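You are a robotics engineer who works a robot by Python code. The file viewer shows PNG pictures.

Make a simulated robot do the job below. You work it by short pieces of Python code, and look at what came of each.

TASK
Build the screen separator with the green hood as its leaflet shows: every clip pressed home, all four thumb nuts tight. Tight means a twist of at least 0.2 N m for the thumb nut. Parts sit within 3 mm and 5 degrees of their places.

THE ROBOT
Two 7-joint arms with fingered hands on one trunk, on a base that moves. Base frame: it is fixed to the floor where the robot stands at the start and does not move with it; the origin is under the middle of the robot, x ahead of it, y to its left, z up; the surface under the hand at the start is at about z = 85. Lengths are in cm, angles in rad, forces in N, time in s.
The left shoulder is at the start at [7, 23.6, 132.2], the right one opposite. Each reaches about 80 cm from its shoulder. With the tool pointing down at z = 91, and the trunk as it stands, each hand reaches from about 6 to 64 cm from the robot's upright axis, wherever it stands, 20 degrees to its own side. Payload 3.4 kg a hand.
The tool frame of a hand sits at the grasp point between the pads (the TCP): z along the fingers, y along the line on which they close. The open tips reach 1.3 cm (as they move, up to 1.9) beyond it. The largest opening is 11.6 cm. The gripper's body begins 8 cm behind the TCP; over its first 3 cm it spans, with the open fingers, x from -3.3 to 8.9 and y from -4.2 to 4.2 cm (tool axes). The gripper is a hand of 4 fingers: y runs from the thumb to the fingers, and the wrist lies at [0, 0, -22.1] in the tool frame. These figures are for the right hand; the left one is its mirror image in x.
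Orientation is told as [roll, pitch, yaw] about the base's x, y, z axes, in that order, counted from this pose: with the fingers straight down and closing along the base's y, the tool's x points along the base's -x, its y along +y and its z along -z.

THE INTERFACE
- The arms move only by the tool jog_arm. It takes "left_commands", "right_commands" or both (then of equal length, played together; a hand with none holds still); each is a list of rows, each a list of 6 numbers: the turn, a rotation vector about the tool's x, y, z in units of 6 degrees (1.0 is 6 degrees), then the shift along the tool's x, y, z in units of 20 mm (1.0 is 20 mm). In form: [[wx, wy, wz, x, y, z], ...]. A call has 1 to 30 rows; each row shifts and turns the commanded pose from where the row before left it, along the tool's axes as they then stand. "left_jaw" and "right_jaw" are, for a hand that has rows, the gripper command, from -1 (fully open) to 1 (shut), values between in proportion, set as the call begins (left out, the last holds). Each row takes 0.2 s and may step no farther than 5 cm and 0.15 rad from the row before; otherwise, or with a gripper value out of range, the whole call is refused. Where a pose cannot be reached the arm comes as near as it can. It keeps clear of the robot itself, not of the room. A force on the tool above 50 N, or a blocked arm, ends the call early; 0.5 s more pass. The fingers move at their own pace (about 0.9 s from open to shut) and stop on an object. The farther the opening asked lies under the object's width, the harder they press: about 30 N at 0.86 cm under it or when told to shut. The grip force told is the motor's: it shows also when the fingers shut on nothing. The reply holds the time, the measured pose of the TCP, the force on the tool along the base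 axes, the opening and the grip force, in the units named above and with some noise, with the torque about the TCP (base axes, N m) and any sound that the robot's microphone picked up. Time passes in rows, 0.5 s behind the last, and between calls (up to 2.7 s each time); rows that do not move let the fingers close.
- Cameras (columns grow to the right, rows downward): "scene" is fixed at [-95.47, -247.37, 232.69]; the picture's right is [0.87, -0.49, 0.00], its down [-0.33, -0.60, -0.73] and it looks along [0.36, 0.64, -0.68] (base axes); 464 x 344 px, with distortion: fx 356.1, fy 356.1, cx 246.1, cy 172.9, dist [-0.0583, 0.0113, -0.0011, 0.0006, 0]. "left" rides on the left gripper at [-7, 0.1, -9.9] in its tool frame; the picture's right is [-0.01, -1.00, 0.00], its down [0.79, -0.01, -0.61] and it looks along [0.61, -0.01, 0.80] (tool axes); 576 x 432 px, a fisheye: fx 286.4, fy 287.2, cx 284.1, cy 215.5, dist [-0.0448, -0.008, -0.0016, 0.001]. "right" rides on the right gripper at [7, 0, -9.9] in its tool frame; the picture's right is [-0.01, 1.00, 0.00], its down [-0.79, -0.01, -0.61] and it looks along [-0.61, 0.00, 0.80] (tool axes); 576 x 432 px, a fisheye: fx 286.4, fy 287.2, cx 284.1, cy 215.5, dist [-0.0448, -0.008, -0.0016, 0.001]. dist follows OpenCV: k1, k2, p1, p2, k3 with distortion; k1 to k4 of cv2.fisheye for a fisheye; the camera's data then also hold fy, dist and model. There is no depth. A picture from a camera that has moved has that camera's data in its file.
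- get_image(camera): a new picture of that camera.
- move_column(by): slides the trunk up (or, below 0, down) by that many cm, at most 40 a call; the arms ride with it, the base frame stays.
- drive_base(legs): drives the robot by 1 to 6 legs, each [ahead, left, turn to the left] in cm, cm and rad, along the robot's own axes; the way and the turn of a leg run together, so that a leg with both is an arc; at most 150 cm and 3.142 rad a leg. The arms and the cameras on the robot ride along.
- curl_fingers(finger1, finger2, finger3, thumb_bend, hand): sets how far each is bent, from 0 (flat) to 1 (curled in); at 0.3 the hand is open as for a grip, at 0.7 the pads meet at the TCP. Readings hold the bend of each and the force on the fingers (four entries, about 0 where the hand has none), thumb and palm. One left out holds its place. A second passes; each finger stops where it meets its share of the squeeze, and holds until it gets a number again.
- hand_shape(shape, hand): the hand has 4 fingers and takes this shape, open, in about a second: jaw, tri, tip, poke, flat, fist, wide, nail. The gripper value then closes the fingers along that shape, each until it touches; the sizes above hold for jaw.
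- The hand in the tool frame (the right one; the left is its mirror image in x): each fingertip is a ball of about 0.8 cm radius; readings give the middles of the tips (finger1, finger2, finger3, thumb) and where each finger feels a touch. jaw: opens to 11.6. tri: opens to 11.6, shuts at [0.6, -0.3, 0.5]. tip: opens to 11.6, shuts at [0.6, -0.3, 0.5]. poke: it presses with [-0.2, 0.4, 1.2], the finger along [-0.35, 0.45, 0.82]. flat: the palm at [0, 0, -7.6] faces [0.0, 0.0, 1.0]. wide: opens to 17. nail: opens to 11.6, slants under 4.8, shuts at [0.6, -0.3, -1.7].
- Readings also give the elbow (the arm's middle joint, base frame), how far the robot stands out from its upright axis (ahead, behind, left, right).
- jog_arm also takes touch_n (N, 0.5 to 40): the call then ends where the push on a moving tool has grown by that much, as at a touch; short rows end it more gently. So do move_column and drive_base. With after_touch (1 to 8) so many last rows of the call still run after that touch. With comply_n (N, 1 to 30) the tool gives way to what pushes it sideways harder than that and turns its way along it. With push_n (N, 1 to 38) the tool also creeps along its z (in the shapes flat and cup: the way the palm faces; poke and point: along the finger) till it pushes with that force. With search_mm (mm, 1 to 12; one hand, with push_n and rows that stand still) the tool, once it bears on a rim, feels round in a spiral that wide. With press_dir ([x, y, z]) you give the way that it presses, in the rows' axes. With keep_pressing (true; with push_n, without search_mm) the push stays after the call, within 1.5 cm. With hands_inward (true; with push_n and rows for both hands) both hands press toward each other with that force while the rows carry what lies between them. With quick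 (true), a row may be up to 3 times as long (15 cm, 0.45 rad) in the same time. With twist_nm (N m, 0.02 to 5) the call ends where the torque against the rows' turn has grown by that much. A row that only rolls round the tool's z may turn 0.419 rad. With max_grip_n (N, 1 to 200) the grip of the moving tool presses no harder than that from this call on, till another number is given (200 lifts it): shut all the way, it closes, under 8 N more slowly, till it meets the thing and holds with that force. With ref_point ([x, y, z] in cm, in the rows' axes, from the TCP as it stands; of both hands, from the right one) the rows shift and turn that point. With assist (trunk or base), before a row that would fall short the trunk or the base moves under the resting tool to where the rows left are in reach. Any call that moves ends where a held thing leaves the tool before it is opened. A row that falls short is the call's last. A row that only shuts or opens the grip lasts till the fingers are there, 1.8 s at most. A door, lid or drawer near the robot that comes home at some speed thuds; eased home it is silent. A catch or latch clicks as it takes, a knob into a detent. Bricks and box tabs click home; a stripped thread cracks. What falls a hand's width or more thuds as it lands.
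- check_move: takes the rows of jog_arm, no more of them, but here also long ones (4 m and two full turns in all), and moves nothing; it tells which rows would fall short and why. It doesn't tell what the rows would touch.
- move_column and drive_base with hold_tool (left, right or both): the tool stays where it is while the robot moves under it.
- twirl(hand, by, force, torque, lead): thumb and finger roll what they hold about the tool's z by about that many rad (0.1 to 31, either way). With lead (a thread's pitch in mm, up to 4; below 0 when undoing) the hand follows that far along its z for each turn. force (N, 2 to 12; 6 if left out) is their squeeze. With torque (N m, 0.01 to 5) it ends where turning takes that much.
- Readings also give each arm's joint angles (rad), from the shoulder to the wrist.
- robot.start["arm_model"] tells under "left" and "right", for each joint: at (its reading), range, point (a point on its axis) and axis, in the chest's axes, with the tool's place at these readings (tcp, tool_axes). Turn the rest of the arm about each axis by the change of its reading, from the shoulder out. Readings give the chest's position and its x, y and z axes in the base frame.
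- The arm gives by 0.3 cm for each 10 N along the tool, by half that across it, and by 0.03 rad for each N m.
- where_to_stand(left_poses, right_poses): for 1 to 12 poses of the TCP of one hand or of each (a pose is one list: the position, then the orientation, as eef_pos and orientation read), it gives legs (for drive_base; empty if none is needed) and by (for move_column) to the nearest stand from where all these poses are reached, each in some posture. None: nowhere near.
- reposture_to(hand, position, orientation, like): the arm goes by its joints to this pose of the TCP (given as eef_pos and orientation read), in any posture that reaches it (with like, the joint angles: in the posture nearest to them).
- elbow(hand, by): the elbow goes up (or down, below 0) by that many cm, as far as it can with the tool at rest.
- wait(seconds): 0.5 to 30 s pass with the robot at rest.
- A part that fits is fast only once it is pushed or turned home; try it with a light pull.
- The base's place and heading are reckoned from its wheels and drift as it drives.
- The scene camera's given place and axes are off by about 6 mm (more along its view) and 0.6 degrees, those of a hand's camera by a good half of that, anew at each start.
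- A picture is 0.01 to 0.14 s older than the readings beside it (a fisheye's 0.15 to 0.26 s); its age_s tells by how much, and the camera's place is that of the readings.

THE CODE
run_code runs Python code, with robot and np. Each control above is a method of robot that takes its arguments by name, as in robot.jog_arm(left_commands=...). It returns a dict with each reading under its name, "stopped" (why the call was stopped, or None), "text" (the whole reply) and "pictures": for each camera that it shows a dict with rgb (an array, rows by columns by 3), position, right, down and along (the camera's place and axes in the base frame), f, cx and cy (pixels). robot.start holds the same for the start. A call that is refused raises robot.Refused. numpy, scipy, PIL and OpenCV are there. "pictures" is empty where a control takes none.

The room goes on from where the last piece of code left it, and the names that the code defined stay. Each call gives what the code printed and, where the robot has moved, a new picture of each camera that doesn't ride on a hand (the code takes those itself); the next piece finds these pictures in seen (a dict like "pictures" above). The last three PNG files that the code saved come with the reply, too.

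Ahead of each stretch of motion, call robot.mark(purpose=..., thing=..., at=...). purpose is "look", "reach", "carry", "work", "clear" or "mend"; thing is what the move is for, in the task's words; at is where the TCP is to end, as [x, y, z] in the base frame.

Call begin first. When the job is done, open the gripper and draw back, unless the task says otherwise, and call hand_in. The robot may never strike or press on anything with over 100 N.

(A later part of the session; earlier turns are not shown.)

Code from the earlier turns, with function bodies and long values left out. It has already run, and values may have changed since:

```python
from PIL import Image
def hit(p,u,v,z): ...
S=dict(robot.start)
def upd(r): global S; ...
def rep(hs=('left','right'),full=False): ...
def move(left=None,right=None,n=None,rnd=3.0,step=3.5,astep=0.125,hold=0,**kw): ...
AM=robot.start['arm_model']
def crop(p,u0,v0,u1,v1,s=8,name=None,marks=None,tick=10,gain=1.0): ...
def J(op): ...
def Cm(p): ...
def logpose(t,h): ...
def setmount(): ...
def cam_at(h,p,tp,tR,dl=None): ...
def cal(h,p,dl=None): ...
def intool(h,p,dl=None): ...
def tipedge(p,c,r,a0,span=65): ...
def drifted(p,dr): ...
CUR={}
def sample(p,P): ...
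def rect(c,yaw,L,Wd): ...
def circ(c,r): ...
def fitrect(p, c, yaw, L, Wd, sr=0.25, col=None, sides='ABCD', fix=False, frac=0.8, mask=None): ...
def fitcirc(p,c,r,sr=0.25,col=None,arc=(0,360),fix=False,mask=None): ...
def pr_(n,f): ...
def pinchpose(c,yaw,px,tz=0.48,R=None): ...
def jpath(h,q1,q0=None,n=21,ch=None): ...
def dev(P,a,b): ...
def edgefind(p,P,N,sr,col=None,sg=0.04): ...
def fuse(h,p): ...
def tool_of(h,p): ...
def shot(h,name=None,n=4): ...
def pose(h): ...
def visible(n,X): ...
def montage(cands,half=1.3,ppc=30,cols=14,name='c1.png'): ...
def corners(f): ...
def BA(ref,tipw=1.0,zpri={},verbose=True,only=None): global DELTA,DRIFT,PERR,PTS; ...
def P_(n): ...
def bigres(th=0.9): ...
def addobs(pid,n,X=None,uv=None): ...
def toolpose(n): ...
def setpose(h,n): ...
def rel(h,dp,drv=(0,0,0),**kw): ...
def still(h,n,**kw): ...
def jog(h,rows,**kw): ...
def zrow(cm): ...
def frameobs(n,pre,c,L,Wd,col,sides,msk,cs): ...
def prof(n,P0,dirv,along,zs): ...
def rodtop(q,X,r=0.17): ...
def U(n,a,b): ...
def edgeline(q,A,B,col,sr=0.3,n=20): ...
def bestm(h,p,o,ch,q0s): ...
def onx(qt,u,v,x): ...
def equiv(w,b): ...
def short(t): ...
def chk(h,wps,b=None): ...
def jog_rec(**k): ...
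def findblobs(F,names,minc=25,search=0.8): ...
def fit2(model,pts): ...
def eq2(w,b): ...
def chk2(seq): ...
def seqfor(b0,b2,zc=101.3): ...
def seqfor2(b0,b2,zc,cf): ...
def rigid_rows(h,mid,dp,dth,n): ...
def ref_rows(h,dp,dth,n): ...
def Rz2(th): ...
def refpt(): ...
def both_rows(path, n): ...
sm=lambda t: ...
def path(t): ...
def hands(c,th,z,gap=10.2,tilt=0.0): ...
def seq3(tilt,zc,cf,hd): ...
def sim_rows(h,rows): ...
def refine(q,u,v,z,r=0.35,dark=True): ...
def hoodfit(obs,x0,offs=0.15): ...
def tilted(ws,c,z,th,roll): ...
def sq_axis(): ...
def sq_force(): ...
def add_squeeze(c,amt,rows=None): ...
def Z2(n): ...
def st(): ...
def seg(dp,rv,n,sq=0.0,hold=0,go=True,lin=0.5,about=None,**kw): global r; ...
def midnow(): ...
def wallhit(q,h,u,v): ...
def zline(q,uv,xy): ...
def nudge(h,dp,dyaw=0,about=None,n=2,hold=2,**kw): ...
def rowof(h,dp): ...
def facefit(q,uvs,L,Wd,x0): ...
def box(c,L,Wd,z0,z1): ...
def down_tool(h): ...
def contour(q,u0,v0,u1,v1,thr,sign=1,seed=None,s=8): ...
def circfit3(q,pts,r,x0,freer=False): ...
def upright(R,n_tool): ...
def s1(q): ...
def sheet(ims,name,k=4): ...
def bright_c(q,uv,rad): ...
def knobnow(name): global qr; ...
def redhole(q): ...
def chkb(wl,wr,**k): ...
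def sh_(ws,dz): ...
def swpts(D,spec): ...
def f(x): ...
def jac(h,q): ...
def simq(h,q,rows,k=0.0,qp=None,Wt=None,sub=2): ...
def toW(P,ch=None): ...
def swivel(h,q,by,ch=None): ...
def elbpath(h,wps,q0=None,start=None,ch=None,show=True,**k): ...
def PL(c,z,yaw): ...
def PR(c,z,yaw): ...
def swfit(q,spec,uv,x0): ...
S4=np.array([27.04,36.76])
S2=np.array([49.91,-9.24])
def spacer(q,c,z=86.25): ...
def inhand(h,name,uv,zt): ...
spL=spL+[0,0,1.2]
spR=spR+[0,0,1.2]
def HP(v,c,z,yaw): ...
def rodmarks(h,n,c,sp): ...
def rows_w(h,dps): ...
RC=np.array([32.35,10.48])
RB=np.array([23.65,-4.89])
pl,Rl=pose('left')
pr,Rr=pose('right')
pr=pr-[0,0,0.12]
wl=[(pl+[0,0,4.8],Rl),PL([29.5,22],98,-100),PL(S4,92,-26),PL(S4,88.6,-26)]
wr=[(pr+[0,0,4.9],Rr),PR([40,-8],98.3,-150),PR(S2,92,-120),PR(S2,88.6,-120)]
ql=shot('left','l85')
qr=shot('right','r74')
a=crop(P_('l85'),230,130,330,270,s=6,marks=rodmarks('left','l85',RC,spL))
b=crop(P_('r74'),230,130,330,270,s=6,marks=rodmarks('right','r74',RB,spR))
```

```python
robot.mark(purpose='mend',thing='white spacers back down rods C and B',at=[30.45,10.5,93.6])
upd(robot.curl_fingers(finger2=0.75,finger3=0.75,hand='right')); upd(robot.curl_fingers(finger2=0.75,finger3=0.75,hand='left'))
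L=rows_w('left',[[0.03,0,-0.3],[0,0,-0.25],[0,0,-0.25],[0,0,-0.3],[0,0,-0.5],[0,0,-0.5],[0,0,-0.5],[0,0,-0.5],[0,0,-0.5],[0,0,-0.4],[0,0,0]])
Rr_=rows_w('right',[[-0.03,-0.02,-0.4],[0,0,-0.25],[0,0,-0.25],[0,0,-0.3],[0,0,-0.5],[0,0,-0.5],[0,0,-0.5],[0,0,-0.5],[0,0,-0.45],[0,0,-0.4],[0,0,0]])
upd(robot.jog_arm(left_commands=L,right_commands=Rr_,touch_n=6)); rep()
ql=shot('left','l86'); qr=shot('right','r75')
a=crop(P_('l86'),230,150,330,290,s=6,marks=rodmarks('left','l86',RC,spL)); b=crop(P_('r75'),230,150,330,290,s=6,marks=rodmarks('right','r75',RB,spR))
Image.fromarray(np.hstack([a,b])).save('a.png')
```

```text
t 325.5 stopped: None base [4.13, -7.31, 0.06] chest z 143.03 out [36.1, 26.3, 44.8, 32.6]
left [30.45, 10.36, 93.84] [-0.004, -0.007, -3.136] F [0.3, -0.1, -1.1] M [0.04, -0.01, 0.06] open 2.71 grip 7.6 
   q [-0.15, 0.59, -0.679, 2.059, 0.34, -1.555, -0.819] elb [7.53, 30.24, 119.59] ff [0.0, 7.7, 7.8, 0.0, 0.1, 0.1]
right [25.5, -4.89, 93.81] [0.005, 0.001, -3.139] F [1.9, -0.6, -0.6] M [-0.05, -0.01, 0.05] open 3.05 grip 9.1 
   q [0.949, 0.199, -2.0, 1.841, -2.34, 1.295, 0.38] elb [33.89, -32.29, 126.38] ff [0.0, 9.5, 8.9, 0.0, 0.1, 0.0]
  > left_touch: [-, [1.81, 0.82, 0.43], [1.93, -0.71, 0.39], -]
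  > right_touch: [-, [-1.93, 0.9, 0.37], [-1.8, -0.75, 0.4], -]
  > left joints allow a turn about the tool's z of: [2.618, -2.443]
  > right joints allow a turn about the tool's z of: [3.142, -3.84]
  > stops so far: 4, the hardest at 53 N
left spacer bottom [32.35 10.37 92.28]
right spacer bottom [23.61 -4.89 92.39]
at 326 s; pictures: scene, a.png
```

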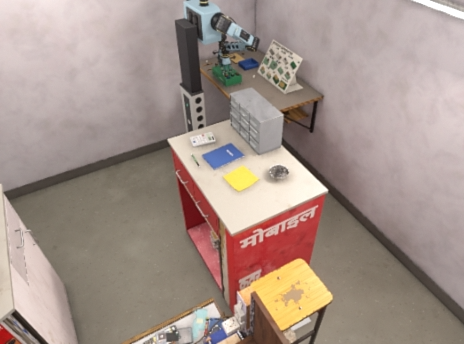

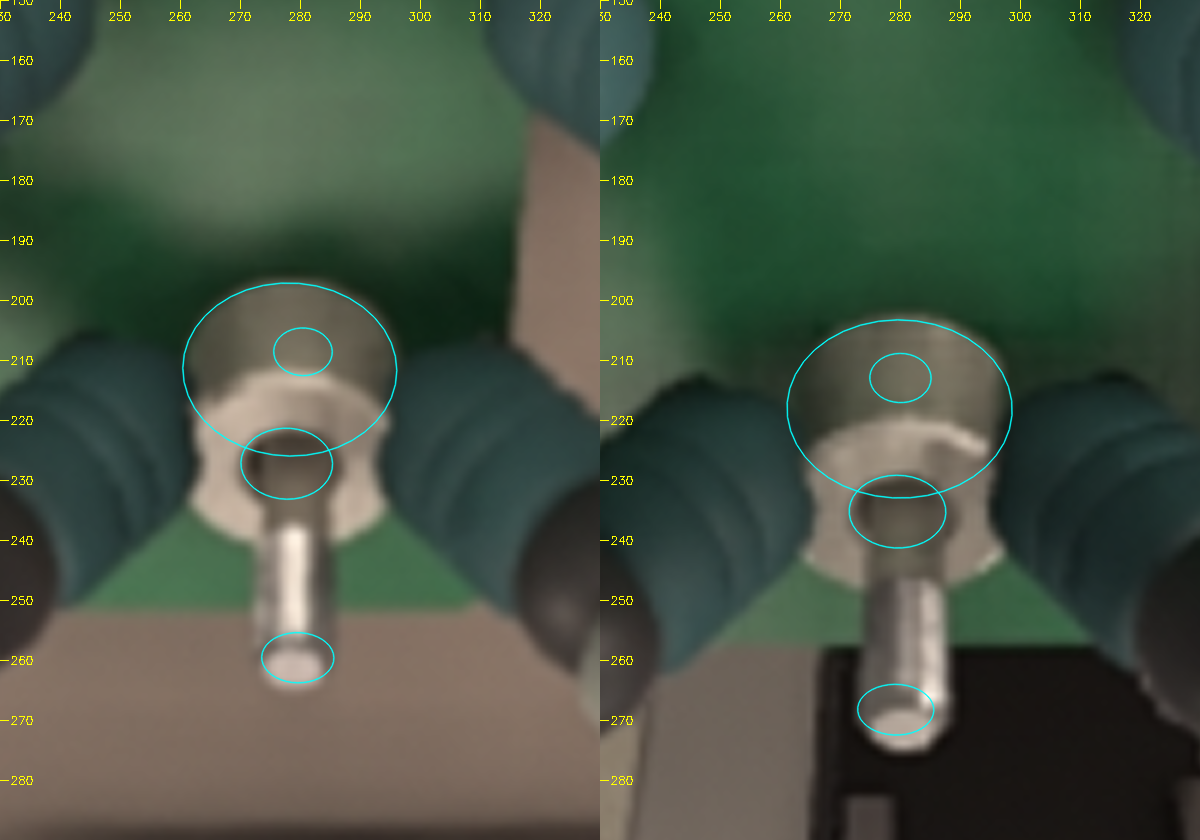

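```python
robot.mark(purpose='clear',thing='white spacers on rods C and B',at=[30.45,10.4,97.8])
upd(robot.jog_arm(left_commands=[[0.]*6]*2+rows_w('left',[[0,0,1.0],[0,0,1.6],[0,0,1.4]]),right_commands=rows_w('right',[[0,0,0.3],[0,0,0.1],[0,0,0.8],[0,0,1.5],[0,0,1.3]]),left_jaw=J(4.5),right_jaw=1-4.2/8.5)); rep()
print(S['left_fingertips'],S['right_fingertips'])
ql=shot('left','l87'); qr=shot('right','r76')
Image.fromarray(np.hstack([crop(ql,200,120,360,290,s=4),crop(qr,200,120,360,290,s=4)])).save('a.png')
```

```text
t 327.4 stopped: None base [4.13, -7.31, 0.06] chest z 143.03 out [37.1, 26.3, 45.2, 33.5]
left [30.55, 10.45, 97.71] [-0.002, -0.007, -3.136] F [0.7, 0.5, 1.0] M [-0.04, 0.0, 0.0] open 4.46 grip 0.0 
   q [-0.145, 0.602, -0.637, 2.187, 0.375, -1.679, -0.803] elb [7.47, 30.64, 119.83] ff [0.0, 0.0, 0.0, 0.0, 0.1, 0.1]
right [25.51, -5.02, 97.68] [0.003, 0.001, -3.14] F [-0.7, 0.0, -1.8] M [-0.01, 0.0, 0.01] open 4.16 grip 0.1 
   q [1.007, 0.227, -1.953, 1.965, -2.292, 1.377, 0.408] elb [35.24, -32.74, 127.41] ff [0.0, 0.1, 0.0, 0.0, 0.0, 0.0]
  > left joints allow a turn about the tool's z of: [2.618, -2.443]
  > right joints allow a turn about the tool's z of: [3.142, -3.84]
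  > stops so far: 4, the hardest at 53 N
[[-1.87, 3.1, 0.57], [1.94, 2.95, 0.45], [1.94, -3.11, 0.49], [-1.93, -3.01, 0.48]] [[1.82, 2.96, 0.49], [-1.95, 2.87, 0.51], [-1.88, -2.9, 0.47], [1.89, -2.83, 0.57]]
at 327 s; pictures: scene, a.png
```

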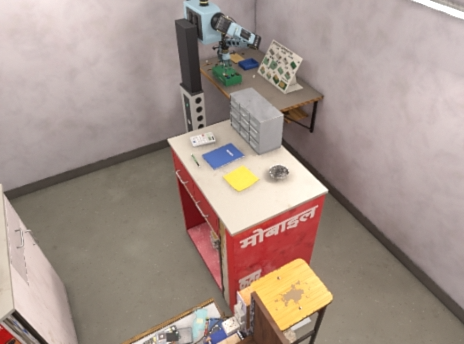

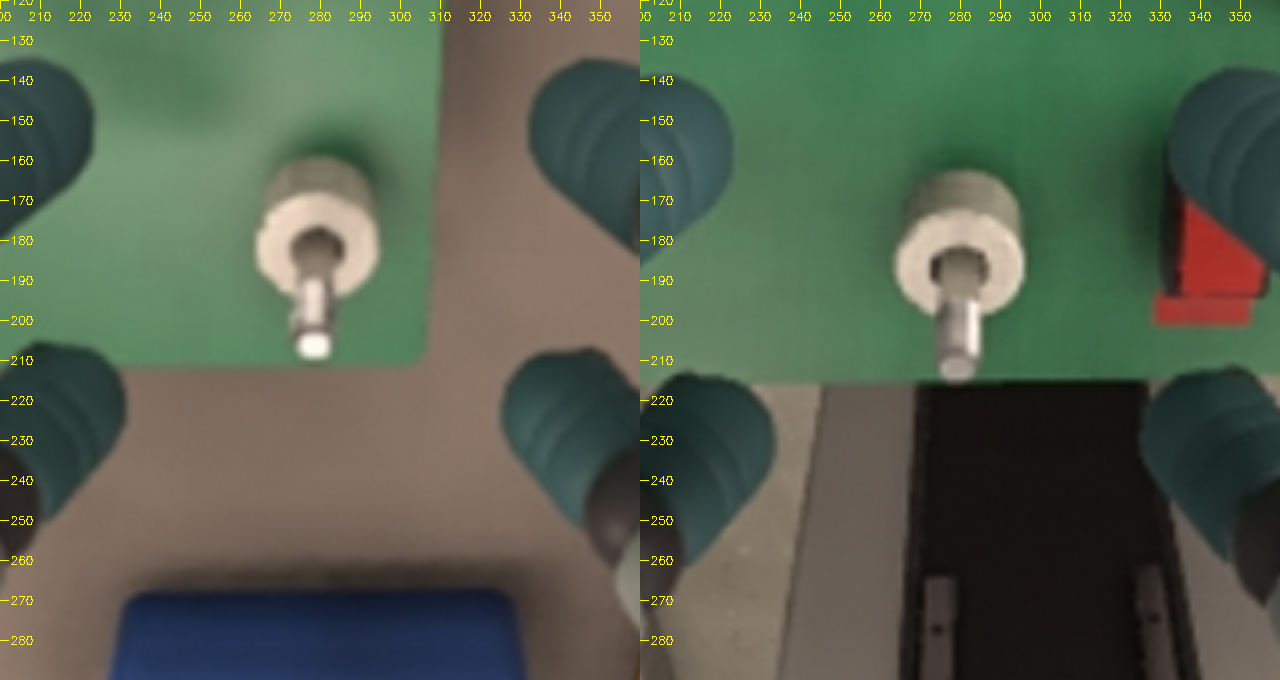

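```python
pl,Rl=pose('left'); pr,Rr=pose('right')
wl=[(pl+[0,0,0.7],Rl),PL([29.5,22],98,-100),PL(S4,92,-26),PL(S4,88.6,-26)]
wr=[(pr+[0,0,0.7],Rr),PR([40,-8],98.3,-150),PR(S2,92,-120),PR(S2,88.6,-120)]
print(chkb(wl,wr)); elbpath('left',wl)
robot.mark(purpose='reach',thing='last two white spacers',at=list(wl[-1][0]))
move(left=wl,right=wr,hold=3,left_jaw=J(2.7),right_jaw=1-2.8/8.5); rep()
ql=shot('left','l88'); qr=shot('right','r77')
Image.fromarray(np.hstack([crop(ql,180,90,380,290,s=3),crop(qr,180,90,380,290,s=3)])).save('a.png')
print(spacer(P_('l88'),S4),spacer(P_('r77'),S2))
print(S['left_fingertips'],S['right_fingertips'])
```

```text
(24, 'every row is in reach')
  elbow max y 30.7 end [  2.3  21.4 116.9] q [-0.36  0.14  0.46  1.74  0.28 -1.47  0.64] margin 0.25 j4
t 332.9 stopped: None base [4.13, -7.31, 0.06] chest z 143.04 out [53.2, 26.3, 48.4, 29.7]
left [28.74, 35.96, 88.92] [-0.002, -0.004, -0.458] F [0.5, 0.6, -0.4] M [0.01, 0.02, 0.02] open 2.66 grip 0.0 
   q [-0.36, 0.143, 0.463, 1.735, 0.284, -1.468, 0.627] elb [2.41, 21.2, 117.11] ff [0.0, 0.0, 0.0, 0.0, 0.0, 0.0]
right [50.72, -7.61, 88.86] [-0.001, -0.002, -2.094] F [-0.7, 0.3, 1.1] M [0.01, 0.01, 0.01] open 2.73 grip 0.1 
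   q [1.044, 0.044, -1.899, 0.864, -1.798, 0.983, -1.581] elb [35.62, -27.52, 128.38] ff [0.1, 0.0, 0.0, 0.1, 0.1, 0.1]
  > left joints allow a turn about the tool's z of: [4.538, -1.571]
  > right joints allow a turn about the tool's z of: [4.712, -1.396]
  > stops so far: 4, the hardest at 53 N
(array([27.16499931, 36.66968341, 86.25      ]), np.float64(0.3326804417753624)) (array([49.76167389, -9.3555447 , 86.25      ]), np.float64(0.4119312071018556))
[[-1.92, 2.1, 0.5], [1.88, 2.19, 0.51], [1.95, -2.09, 0.44], [-1.9, -2.07, 0.48]] [[1.87, 2.25, 0.49], [-1.89, 2.21, 0.52], [-1.85, -2.22, 0.54], [2.02, -2.19, 0.5]]
at 333 s; pictures: scene, a.png
```

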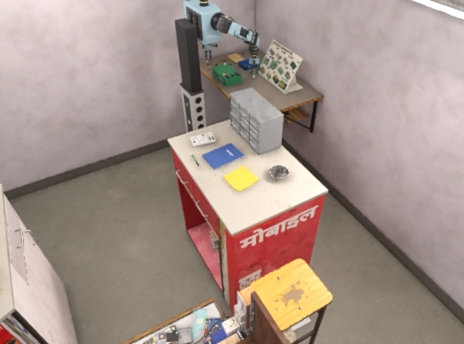

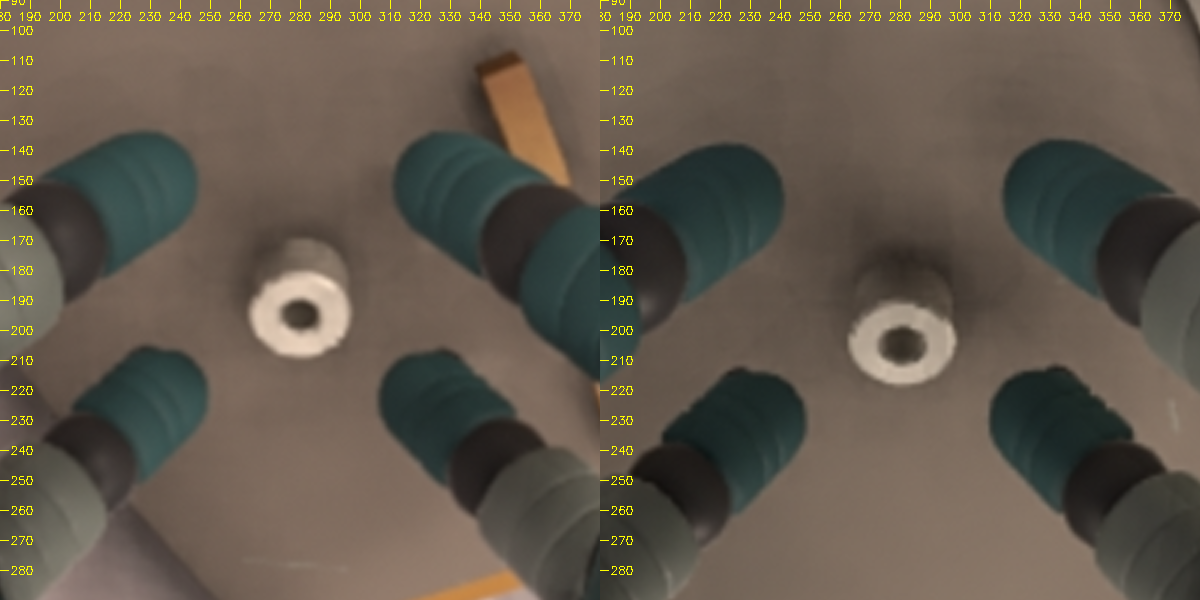

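```python
q=P_('l88'); print(hit(q,340.5,117,85.65),hit(q,354,111,85.65),hit(q,370,150,85.65))
S4=hit(q,280,194.7,86.25)[:2]; S2=hit(P_('r77'),280.7,204.7,86.25)[:2]; print(S4,S2)
wl=[PL(S4,87.4,-25),PL(S4,86.02,-25)]; wr=[PR(S2,87.4,-120),PR(S2,86.02,-120)]
p,R=wl[-1]; print('pair1 tip',p+R@[-1.9,-2.1,0.5],p+R@[-1.9,2.1,0.5])
robot.mark(purpose='reach',thing='last two white spacers',at=list(wl[-1][0]))
move(left=wl,right=wr,n=5,rnd=0.3,hold=2,touch_n=5); rep()
ql=shot('left','l89'); qr=shot('right','r78')
Image.fromarray(np.hstack([crop(ql,180,110,380,310,s=3),crop(qr,180,110,380,310,s=3)])).save('a.png')
```

```text
[29.66531208 32.14401323 85.65      ] [29.70359959 31.39565123 85.65      ] [27.34293392 31.31694186 85.65      ]
[27.17269765 36.6619827 ] [49.77994153 -9.32466764]
pair1 tip [29.72916889 33.15278695 85.97      ] [31.50416559 36.95927966 85.97      ]
t 334.7 stopped: None base [4.13, -7.31, 0.06] chest z 143.04 out [53.2, 26.3, 48.3, 29.3]
left [28.89, 35.85, 86.61] [0.004, 0.003, -0.438] F [0.9, 0.1, -0.2] M [0.01, 0.0, 0.0] open 2.66 grip 0.1 
   q [-0.326, 0.136, 0.443, 1.637, 0.255, -1.396, 0.641] elb [3.13, 21.41, 116.56] ff [0.0, 0.1, 0.1, 0.1, 0.0, 0.0]
right [50.72, -7.77, 86.5] [-0.001, -0.001, -2.096] F [-0.2, 0.2, 0.0] M [0.01, 0.02, 0.04] open 2.73 grip 0.0 
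   q [0.977, -0.028, -1.892, 0.693, -1.78, 0.941, -1.67] elb [34.55, -25.66, 127.1] ff [0.1, 0.0, 0.0, 0.0, 0.0, 0.0]
  > left joints allow a turn about the tool's z of: [4.538, -1.571]
  > right joints allow a turn about the tool's z of: [4.712, -1.222]
  > stops so far: 4, the hardest at 53 N
at 335 s; pictures: scene, a.png
```

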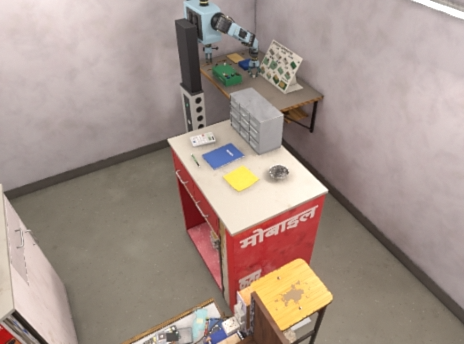

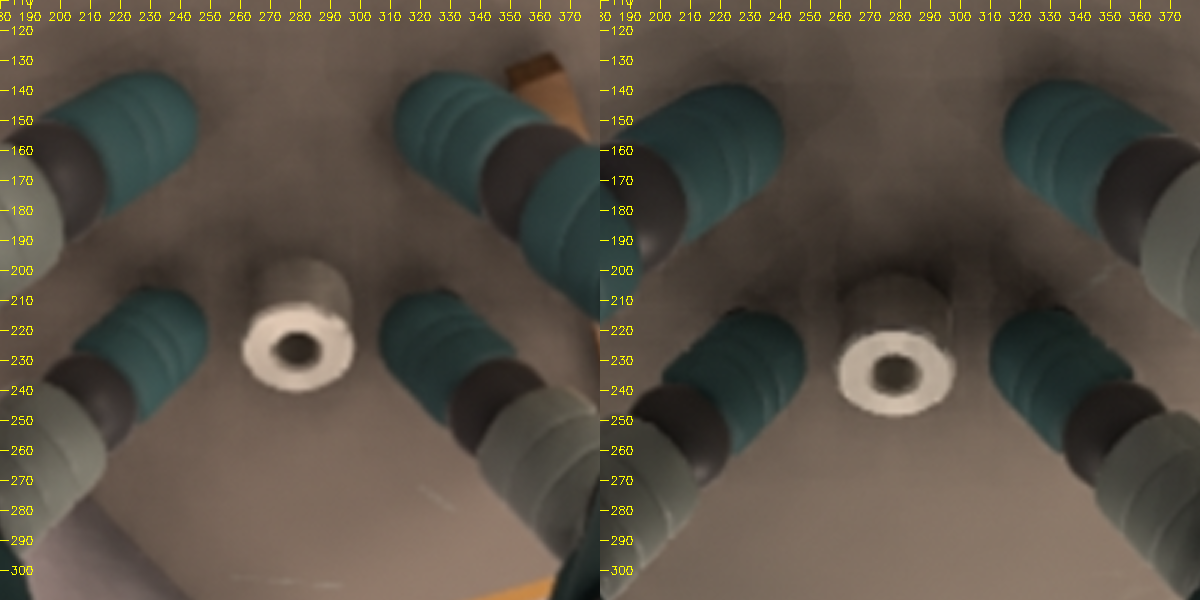

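```python
robot.mark(purpose='reach',thing='last two white spacers',at=S['left_eef_pos'])
upd(robot.curl_fingers(finger2=0.75,finger3=0.75,hand='left')); upd(robot.curl_fingers(finger2=0.75,finger3=0.75,hand='right')); rep()
ql=shot('left','l90'); qr=shot('right','r79')
Image.fromarray(np.hstack([crop(ql,230,170,330,270,s=6),crop(qr,230,170,330,270,s=6)])).save('a.png')
RD=np.array([23.57,10.48]); RA=np.array([32.43,-4.9])
pl,Rl=pose('left'); pr,Rr=pose('right')
for yl,yr in ((0,-120),(10,-125)):
    wl=[(pl+[0,0,6],Rl),HP(spL,[24.5,20],98.5,(yl-25)/2),HP(spL,RD,98.5,yl),HP(spL,RD,96.9,yl)]
    wr=[(pr+[0,0,6],Rr),HP(spR,[41,-7],98.5,yr),HP(spR,RA,98.5,yr),HP(spR,RA,96.9,yr)]
    print(chkb(wl+[HP(spL,RD,92,yl)],wr+[HP(spR,RA,92,yr)])); elbpath('left',wl)
```

```text
t 336.5 stopped: None base [4.13, -7.31, 0.06] chest z 143.04 out [53.2, 26.3, 47.9, 29.3]
left [28.92, 35.87, 86.6] [0.004, 0.003, -0.438] F [0.2, 0.5, -0.7] M [0.02, 0.02, 0.0] open 2.73 grip 9.0 
   q [-0.325, 0.138, 0.443, 1.637, 0.255, -1.396, 0.641] elb [3.13, 21.41, 116.56] ff [0.1, 8.8, 8.8, 0.0, 0.0, 0.0]
right [50.71, -7.76, 86.5] [-0.001, -0.001, -2.096] F [-0.1, 0.0, 0.6] M [-0.03, 0.0, 0.01] open 2.87 grip 8.1 
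   q [0.977, -0.028, -1.892, 0.695, -1.78, 0.941, -1.67] elb [34.55, -25.66, 127.1] ff [0.0, 8.6, 8.5, 0.1, 0.0, 0.1]
  > left_touch: [-, [1.94, 0.82, 0.46], [1.84, -0.83, 0.43], -]
  > right_touch: [-, [-1.78, 0.85, 0.4], [-1.96, -0.91, 0.3], -]
  > stops so far: 4, the hardest at 53 N
(13, 'every row is in reach')
  elbow max y 21.4 end [ -4.9   6.  122.2] q [-0.74 -0.35 -0.17  2.34 -0.37 -1.6   1.39] margin 0.05 j2
(13, 'every row is in reach')
  elbow max y 21.4 end [ -4.5   4.4 122.9] q [-0.75 -0.42 -0.14  2.34 -0.4  -1.58  1.49] margin -0.02 j2
at 337 s; pictures: scene, a.png
```

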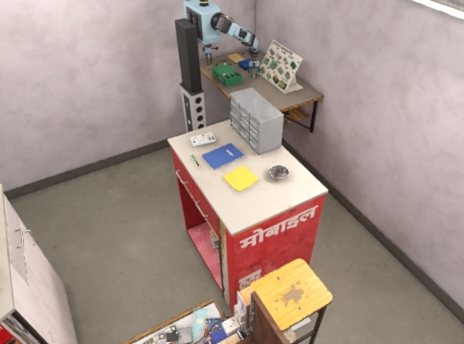

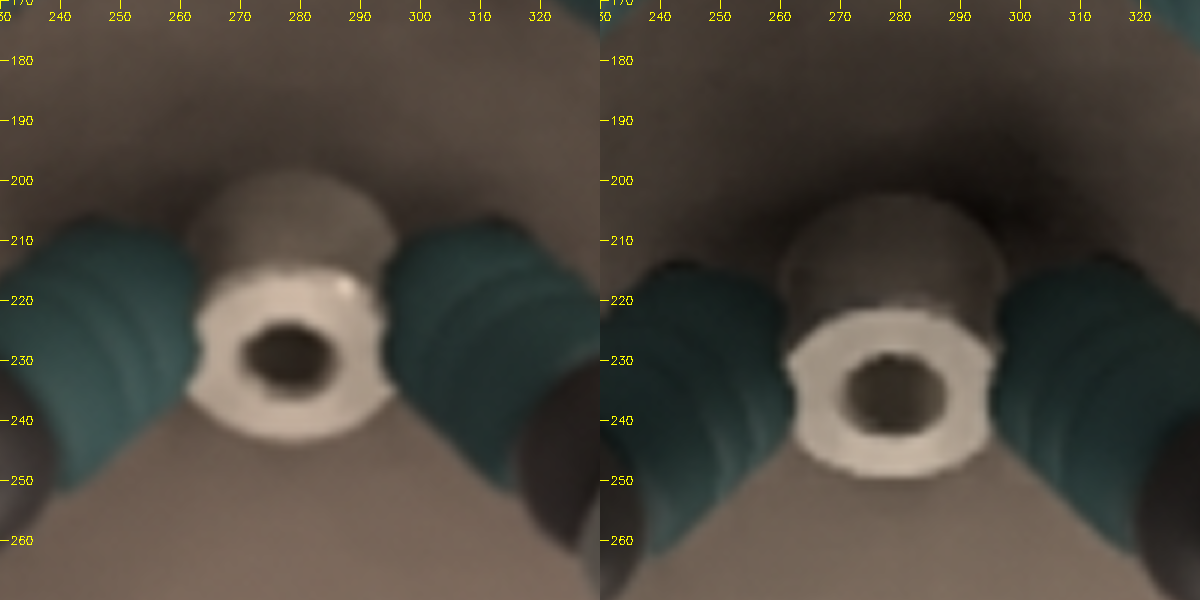

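```python
spL=inhand('left','l90',(278.3,229.8),0.22)+[0,0,1.2]; spR=inhand('right','r79',(278.8,235.7),0.21)+[0,0,1.2]; print(spL,spR)
for yl,yr in ((-45,-140),(-70,-140),(-90,-140)):
    wl=[(pl+[0,0,6],Rl),HP(spL,[24.5,20],98.5,(yl-25)/2),HP(spL,RD,98.5,yl),HP(spL,RD,96.9,yl)]
    wr=[(pr+[0,0,6],Rr),HP(spR,[41,-7],98.5,yr),HP(spR,RA,98.5,yr),HP(spR,RA,96.9,yr)]
    print(chkb(wl+[HP(spL,RD,92,yl)],wr+[HP(spR,RA,92,yr)])); elbpath('left',wl)
print(AM['left']['range'])
```

```text
[ 2.04725492 -0.01091768  1.42      ] [-1.93101313 -0.00860069  1.41      ]
(14, 'every row is in reach')
  elbow max y 21.3 end [ -5.5  13.3 120.2] q [-0.69 -0.06 -0.3   2.33 -0.24 -1.67  0.9 ] margin 0.11 j4
(14, 'every row is in reach')
  elbow max y 21.4 end [ -5.2  17.5 119.8] q [-0.66  0.1  -0.37  2.34 -0.16 -1.69  0.63] margin 0.10 j4
(15, 'every row is in reach')
  elbow max y 21.3 end [ -4.6  20.7 119.8] q [-0.64  0.22 -0.43  2.35 -0.09 -1.69  0.4 ] margin 0.09 j4
[[-1.15192, 2.96706], [-0.40143, 2.56563], [-2.56563, 2.56563], [0.03491, 2.51327], [-2.86234, 2.86234], [-2.00713, 2.00713], [-3.00197, 3.00197]]
at 337 s; pictures: scene
```

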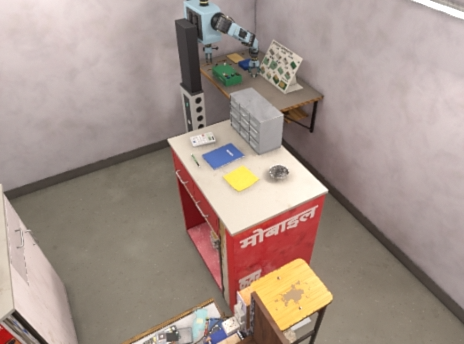

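```python
spL=np.array([2.0,-0.01,1.42]); yl,yr=-70,-140
wl=[(pl+[0,0,6],Rl),HP(spL,[24.5,20],98.7,(yl-25)/2),HP(spL,RD,98.7,yl),HP(spL,RD,97.0,yl)]
wr=[(pr+[0,0,6],Rr),HP(spR,[41,-7],98.7,yr),HP(spR,RA,98.7,yr),HP(spR,RA,97.0,yr)]
robot.mark(purpose='carry',thing='white spacers to rods D and A',at=list(wl[-1][0]))
move(left=wl,right=wr,n=17,hold=3); rep()
ql=shot('left','l91'); qr=shot('right','r80')
def rodmarks(h,n,c,sp,zb=91.98):
    tp,tR=toolpose(n); b=tp+tR@sp; t=tp+tR@(sp-[0,0,1.2]); th=np.linspace(0,2*np.pi,40)
    cir=lambda c,r: np.array(c)+r*np.c_[np.cos(th),np.sin(th),0*th]
    print(h,'spacer bottom',b.round(2))
    return [cir(t,0.36),cir(b,0.9),cir([c[0],c[1],zb],0.25),cir([c[0],c[1],95.78],0.22)]
a=crop(P_('l91'),230,130,330,270,s=6,marks=rodmarks('left','l91',RD,spL)); b=crop(P_('r80'),230,130,330,270,s=6,marks=rodmarks('right','r80',RA,spR))
Image.fromarray(np.hstack([a,b])).save('a.png')
```

```text
t 341.1 stopped: None base [4.13, -7.31, 0.06] chest z 143.09 out [38.9, 26.3, 31.5, 32.1]
left [24.47, 8.55, 98.66] [-0.001, 0.001, -1.215] F [-0.5, 0.5, -0.3] M [-0.01, 0.01, 0.04] open 2.73 grip 9.1 
   q [-0.649, 0.094, -0.375, 2.344, -0.155, -1.703, 0.632] elb [-4.81, 17.35, 119.74] ff [0.0, 8.6, 8.6, 0.1, 0.0, 0.0]
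right [33.84, -3.86, 98.19] [0.0, -0.002, -2.447] F [-0.5, 0.5, 0.0] M [0.01, 0.01, 0.01] open 2.87 grip 8.3 
   q [1.199, 0.192, -1.963, 1.775, -2.053, 1.225, -0.464] elb [37.47, -31.82, 131.92] ff [0.0, 8.6, 8.5, 0.0, 0.0, 0.1]
  > left_touch: [-, [1.85, 0.88, 0.41], [1.82, -0.82, 0.35], -]
  > right_touch: [-, [-1.77, 0.79, 0.45], [-1.86, -0.85, 0.37], -]
  > left joints allow a turn about the tool's z of: [5.411, -0.524]
  > right joints allow a turn about the tool's z of: [4.014, -2.618]
  > stops so far: 4, the hardest at 53 N
left spacer bottom [23.75 10.39 97.18]
right spacer bottom [32.31 -5.05 96.83]
at 341 s; pictures: scene, a.png
```

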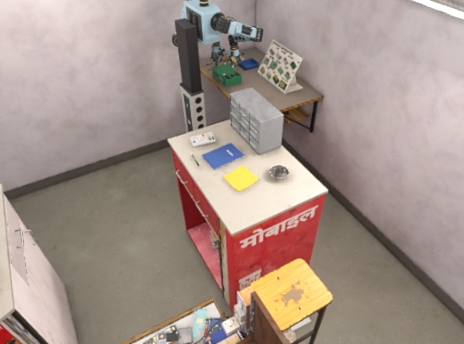

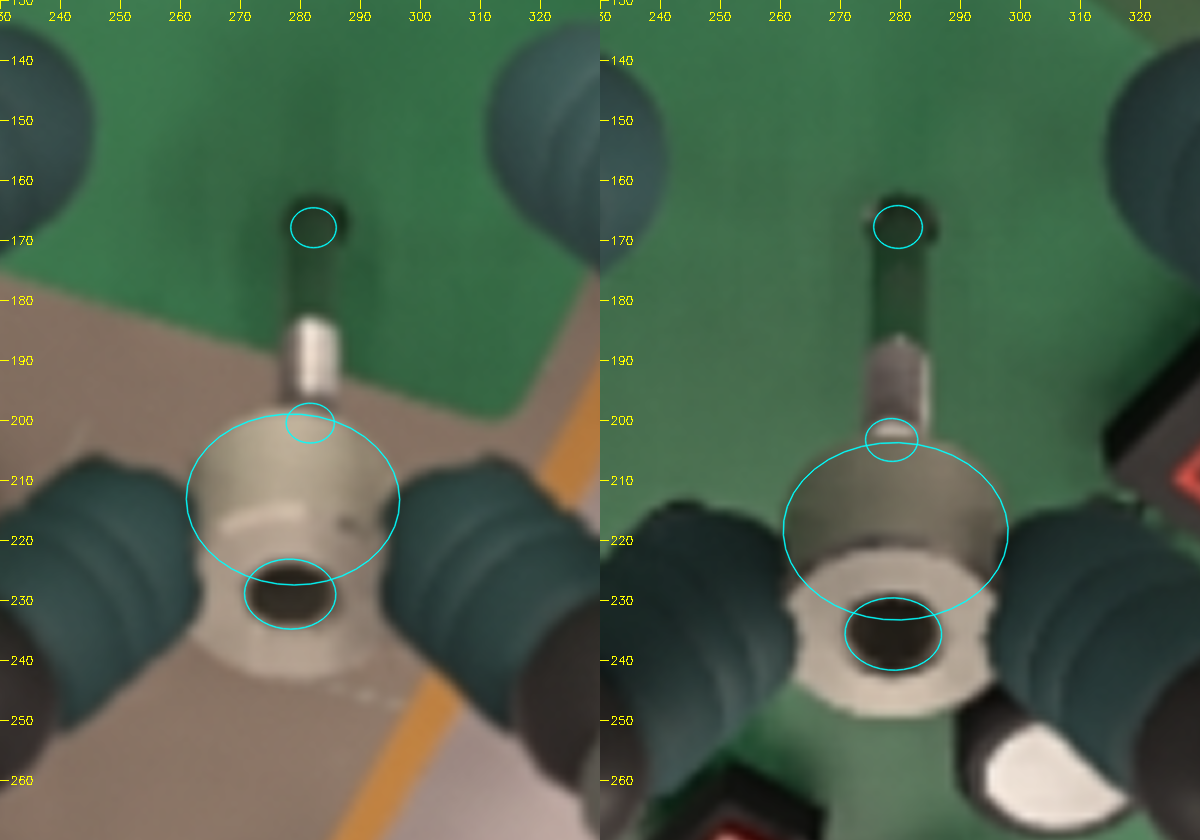

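```python
tl=[23.53,10.54]; tr=[32.42,-4.9]
wl=[HP(spL,tl,96.35,yl),HP(spL,tl,95.0,yl)]; wr=[HP(spR,tr,96.35,yr),HP(spR,tr,95.0,yr)]
robot.mark(purpose='carry',thing='white spacers down rods D and A',at=list(HP(spL,tl,92.2,yl)[0]))
move(left=wl,right=wr,n=9,rnd=0.1,hold=1,touch_n=5); rep()
ql=shot('left','l92'); qr=shot('right','r81')
a=crop(P_('l92'),230,130,330,270,s=6,marks=rodmarks('left','l92',RD,spL)); b=crop(P_('r81'),230,130,330,270,s=6,marks=rodmarks('right','r81',RA,spR))
Image.fromarray(np.hstack([a,b])).save('a.png')
```

```text
t 343.4 stopped: stopped in row 9 (right hand): the force on the tool changed by as much as was asked; the commanded pose now lies on the row's line, as far along as the tool got base [4.13, -7.31, 0.06] chest z 143.09 out [38.7, 26.3, 31.7, 31.7]
left [24.23, 8.7, 96.98] [-0.002, 0.001, -1.226] F [0.9, 0.4, -0.1] M [0.01, -0.01, -0.02] open 2.73 grip 9.0 
   q [-0.658, 0.105, -0.365, 2.297, -0.143, -1.646, 0.628] elb [-5.04, 17.7, 119.37] ff [0.0, 9.0, 8.6, 0.1, 0.0, 0.1]
right [34.01, -3.35, 97.12] [-0.002, 0.004, -2.445] F [0.5, -0.1, 2.0] M [0.0, 0.04, 0.01] open 2.87 grip 9.7 
   q [1.178, 0.175, -1.972, 1.73, -2.065, 1.203, -0.478] elb [37.46, -31.13, 131.27] ff [0.0, 10.5, 9.8, 0.0, 0.0, 0.0]
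  > left_touch: [-, [1.89, 0.9, 0.34], [1.78, -0.95, 0.35], -]
  > right_touch: [-, [-1.8, 0.78, 0.41], [-1.88, -0.86, 0.32], -]
  > left joints allow a turn about the tool's z of: [5.411, -0.524]
  > right joints allow a turn about the tool's z of: [4.014, -2.618]
  > stops so far: 4, the hardest at 53 N
  > stopped in row 9 (right hand): the force on the tool changed by as much as was asked; the commanded pose now lies on the row's line, as far along as the tool got
left spacer bottom [23.58 10.56 95.47]
right spacer bottom [32.51 -4.55 95.74]
at 343 s; pictures: scene, a.png
```

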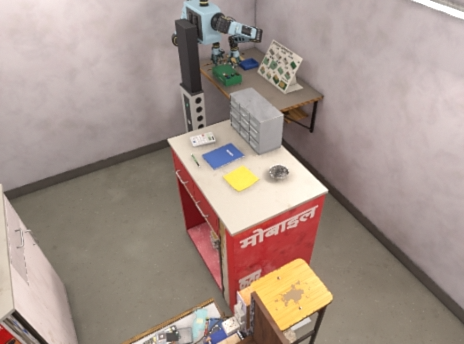

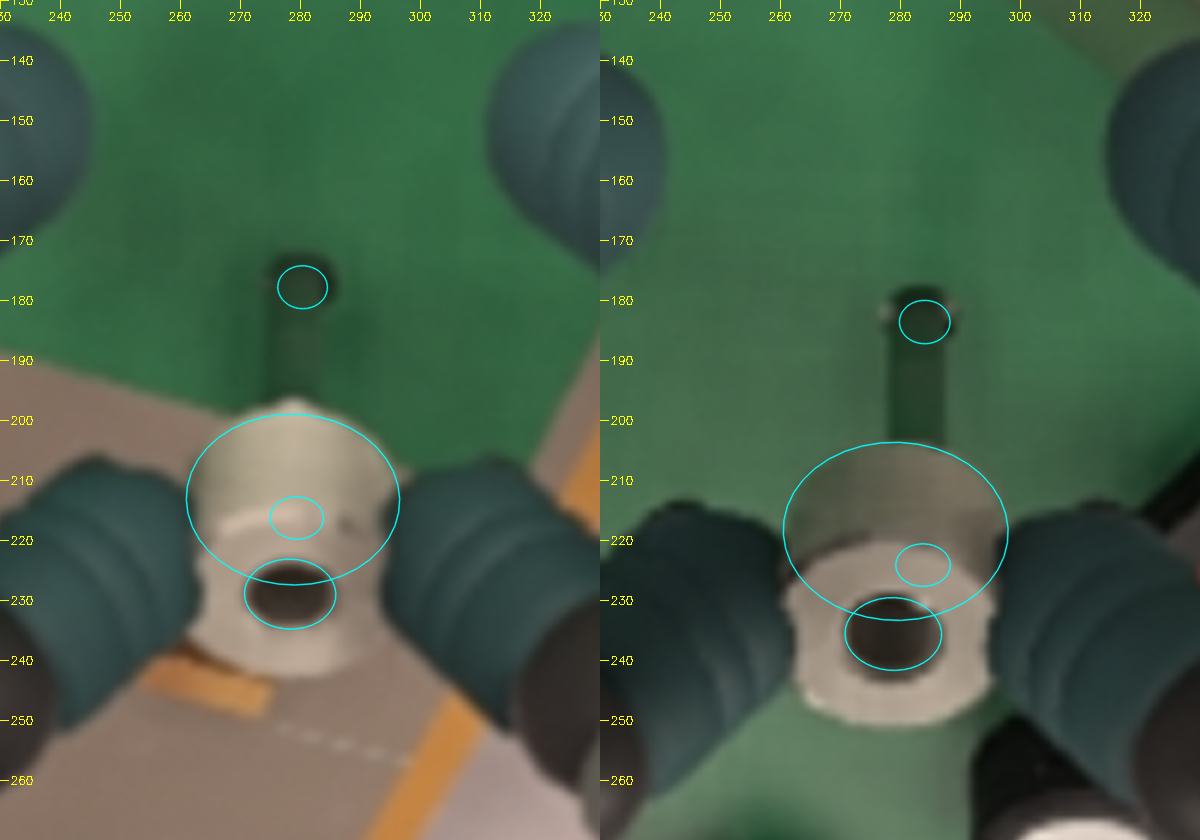

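```python
L=rows_w('left',[[0.02,0,-0.1],[0,0,-0.15],[0,0,-0.15],[0,0,-0.2],[0,0,-0.3],[0,0,-0.3],[0,0,0]])
Rr_=rows_w('right',[[-0.02,-0.12,0.15],[-0.02,-0.15,0],[0,0,-0.15],[0,0,-0.25],[0,0,-0.3],[0,0,-0.3],[0,0,0]])
upd(robot.jog_arm(left_commands=L,right_commands=Rr_,touch_n=6)); rep()
ql=shot('left','l93'); qr=shot('right','r82')
a=crop(P_('l93'),230,130,330,270,s=6,marks=rodmarks('left','l93',RD,spL)); b=crop(P_('r82'),230,130,330,270,s=6,marks=rodmarks('right','r82',RA,spR))
Image.fromarray(np.hstack([a,b])).save('a.png')
```

```text
t 345.0 stopped: None base [4.13, -7.31, 0.06] chest z 142.97 out [38.5, 26.3, 31.7, 31.9]
left [24.15, 8.78, 95.94] [-0.002, 0.001, -1.226] F [-0.1, -0.6, 0.5] M [0.04, 0.02, 0.03] open 2.73 grip 9.4 
   q [-0.656, 0.106, -0.358, 2.26, -0.136, -1.611, 0.63] elb [-5.04, 17.7, 119.37] ff [0.1, 9.5, 9.0, 0.1, 0.0, 0.0]
right [33.88, -3.71, 96.39] [-0.003, 0.004, -2.445] F [-1.1, -1.1, 0.4] M [0.0, -0.01, 0.0] open 2.87 grip 10.2 
   q [1.166, 0.176, -1.983, 1.717, -2.077, 1.189, -0.482] elb [37.19, -31.25, 130.88] ff [0.1, 10.0, 9.9, 0.0, 0.1, 0.0]
  > left_touch: [-, [1.95, 0.79, 0.39], [1.82, -0.79, 0.47], -]
  > right_touch: [-, [-1.81, 0.78, 0.49], [-1.87, -0.88, 0.4], -]
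  > left joints allow a turn about the tool's z of: [5.411, -0.524]
  > right joints allow a turn about the tool's z of: [4.014, -2.618]
  > stops so far: 4, the hardest at 53 N
left spacer bottom [23.46 10.57 94.44]
right spacer bottom [32.44 -4.91 95.  ]
at 345 s; pictures: scene, a.png
```

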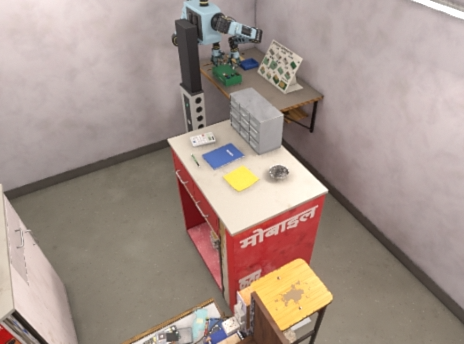

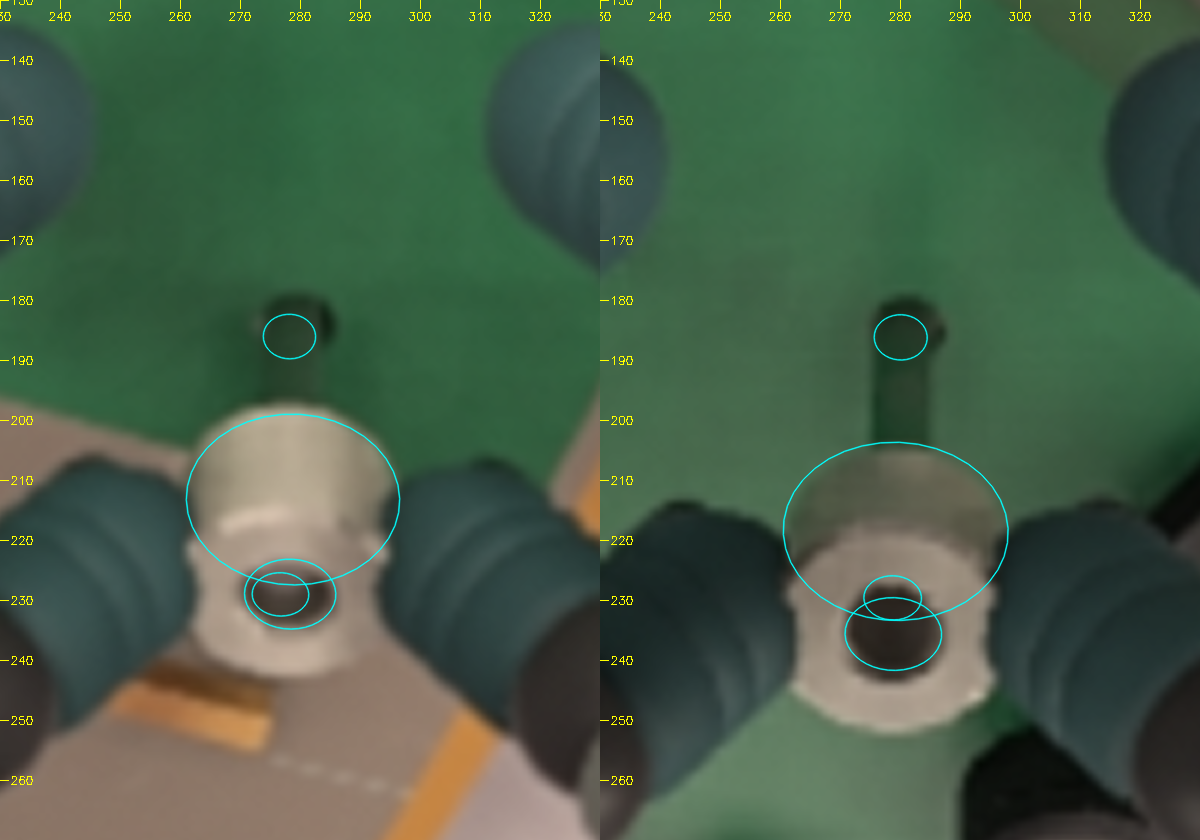

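```python
L=rows_w('left',[[0.02,-0.02,-0.4]]+[[0,0,-0.45]]*4)
Rr_=rows_w('right',[[-0.04,-0.04,-0.5]]+[[0,0,-0.55]]*4)
upd(robot.jog_arm(left_commands=L,right_commands=Rr_,touch_n=7)); rep()
if not S['stopped']:
    robot.mark(purpose='clear',thing='white spacers on rods D and A',at=[24.2,8.8,97.9])
    upd(robot.jog_arm(left_commands=[[0.]*6]*2+rows_w('left',[[0,0,1.1],[0,0,1.6],[0,0,1.5]]),right_commands=rows_w('right',[[0,0,0.3],[0,0,0.1],[0,0,0.8],[0,0,1.5],[0,0,1.5]]),left_jaw=J(4.5),right_jaw=1-4.2/8.5)); rep()
ql=shot('left','l94'); qr=shot('right','r83')
Image.fromarray(np.hstack([ql['rgb'],qr['rgb']])).save('a.png')
```

```text
t 346.6 stopped: None base [4.13, -7.31, 0.06] chest z 142.98 out [38.4, 26.3, 31.6, 31.6]
left [24.2, 8.62, 93.56] [-0.002, 0.003, -1.226] F [1.2, -0.4, 1.9] M [0.01, -0.02, -0.04] open 2.73 grip 9.6 
   q [-0.649, 0.105, -0.354, 2.18, -0.134, -1.538, 0.637] elb [-4.92, 17.84, 119.75] ff [0.0, 10.2, 8.5, 0.0, 0.1, 0.1]
right [33.97, -3.72, 93.61] [-0.003, 0.004, -2.447] F [-0.8, -1.8, 0.4] M [-0.01, 0.0, 0.0] open 2.87 grip 9.3 
   q [1.114, 0.154, -2.014, 1.635, -2.11, 1.138, -0.499] elb [36.39, -30.72, 129.87] ff [0.0, 9.8, 9.9, 0.1, 0.1, 0.0]
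  > left_touch: [-, [1.85, 0.87, 0.39], [1.76, -0.84, 0.37], -]
  > right_touch: [-, [-1.76, 0.76, 0.36], [-1.93, -0.86, 0.38], -]
  > left joints allow a turn about the tool's z of: [5.411, -0.524]
  > right joints allow a turn about the tool's z of: [4.014, -2.618]
  > stops so far: 4, the hardest at 53 N
t 348.0 stopped: None base [4.13, -7.31, 0.06] chest z 142.96 out [38.7, 26.3, 31.7, 32.2]
left [24.23, 8.58, 97.7] [-0.002, 0.001, -1.226] F [0.1, 0.6, -0.8] M [-0.02, -0.01, 0.05] open 4.45 grip 0.0 
   q [-0.66, 0.101, -0.367, 2.323, -0.147, -1.67, 0.625] elb [-5.11, 17.43, 119.76] ff [0.0, 0.0, 0.0, 0.1, 0.0, 0.0]
right [33.96, -3.8, 97.9] [-0.003, 0.006, -2.447] F [1.1, 0.7, 0.2] M [0.01, -0.01, 0.01] open 4.19 grip 0.0 
   q [1.19, 0.194, -1.965, 1.763, -2.061, 1.213, -0.471] elb [37.22, -31.63, 131.8] ff [0.0, 0.1, 0.0, 0.0, 0.1, 0.0]
  > left joints allow a turn about the tool's z of: [5.411, -0.524]
  > right joints allow a turn about the tool's z of: [4.014, -2.618]
  > stops so far: 4, the hardest at 53 N
at 348 s; pictures: scene, a.png
```

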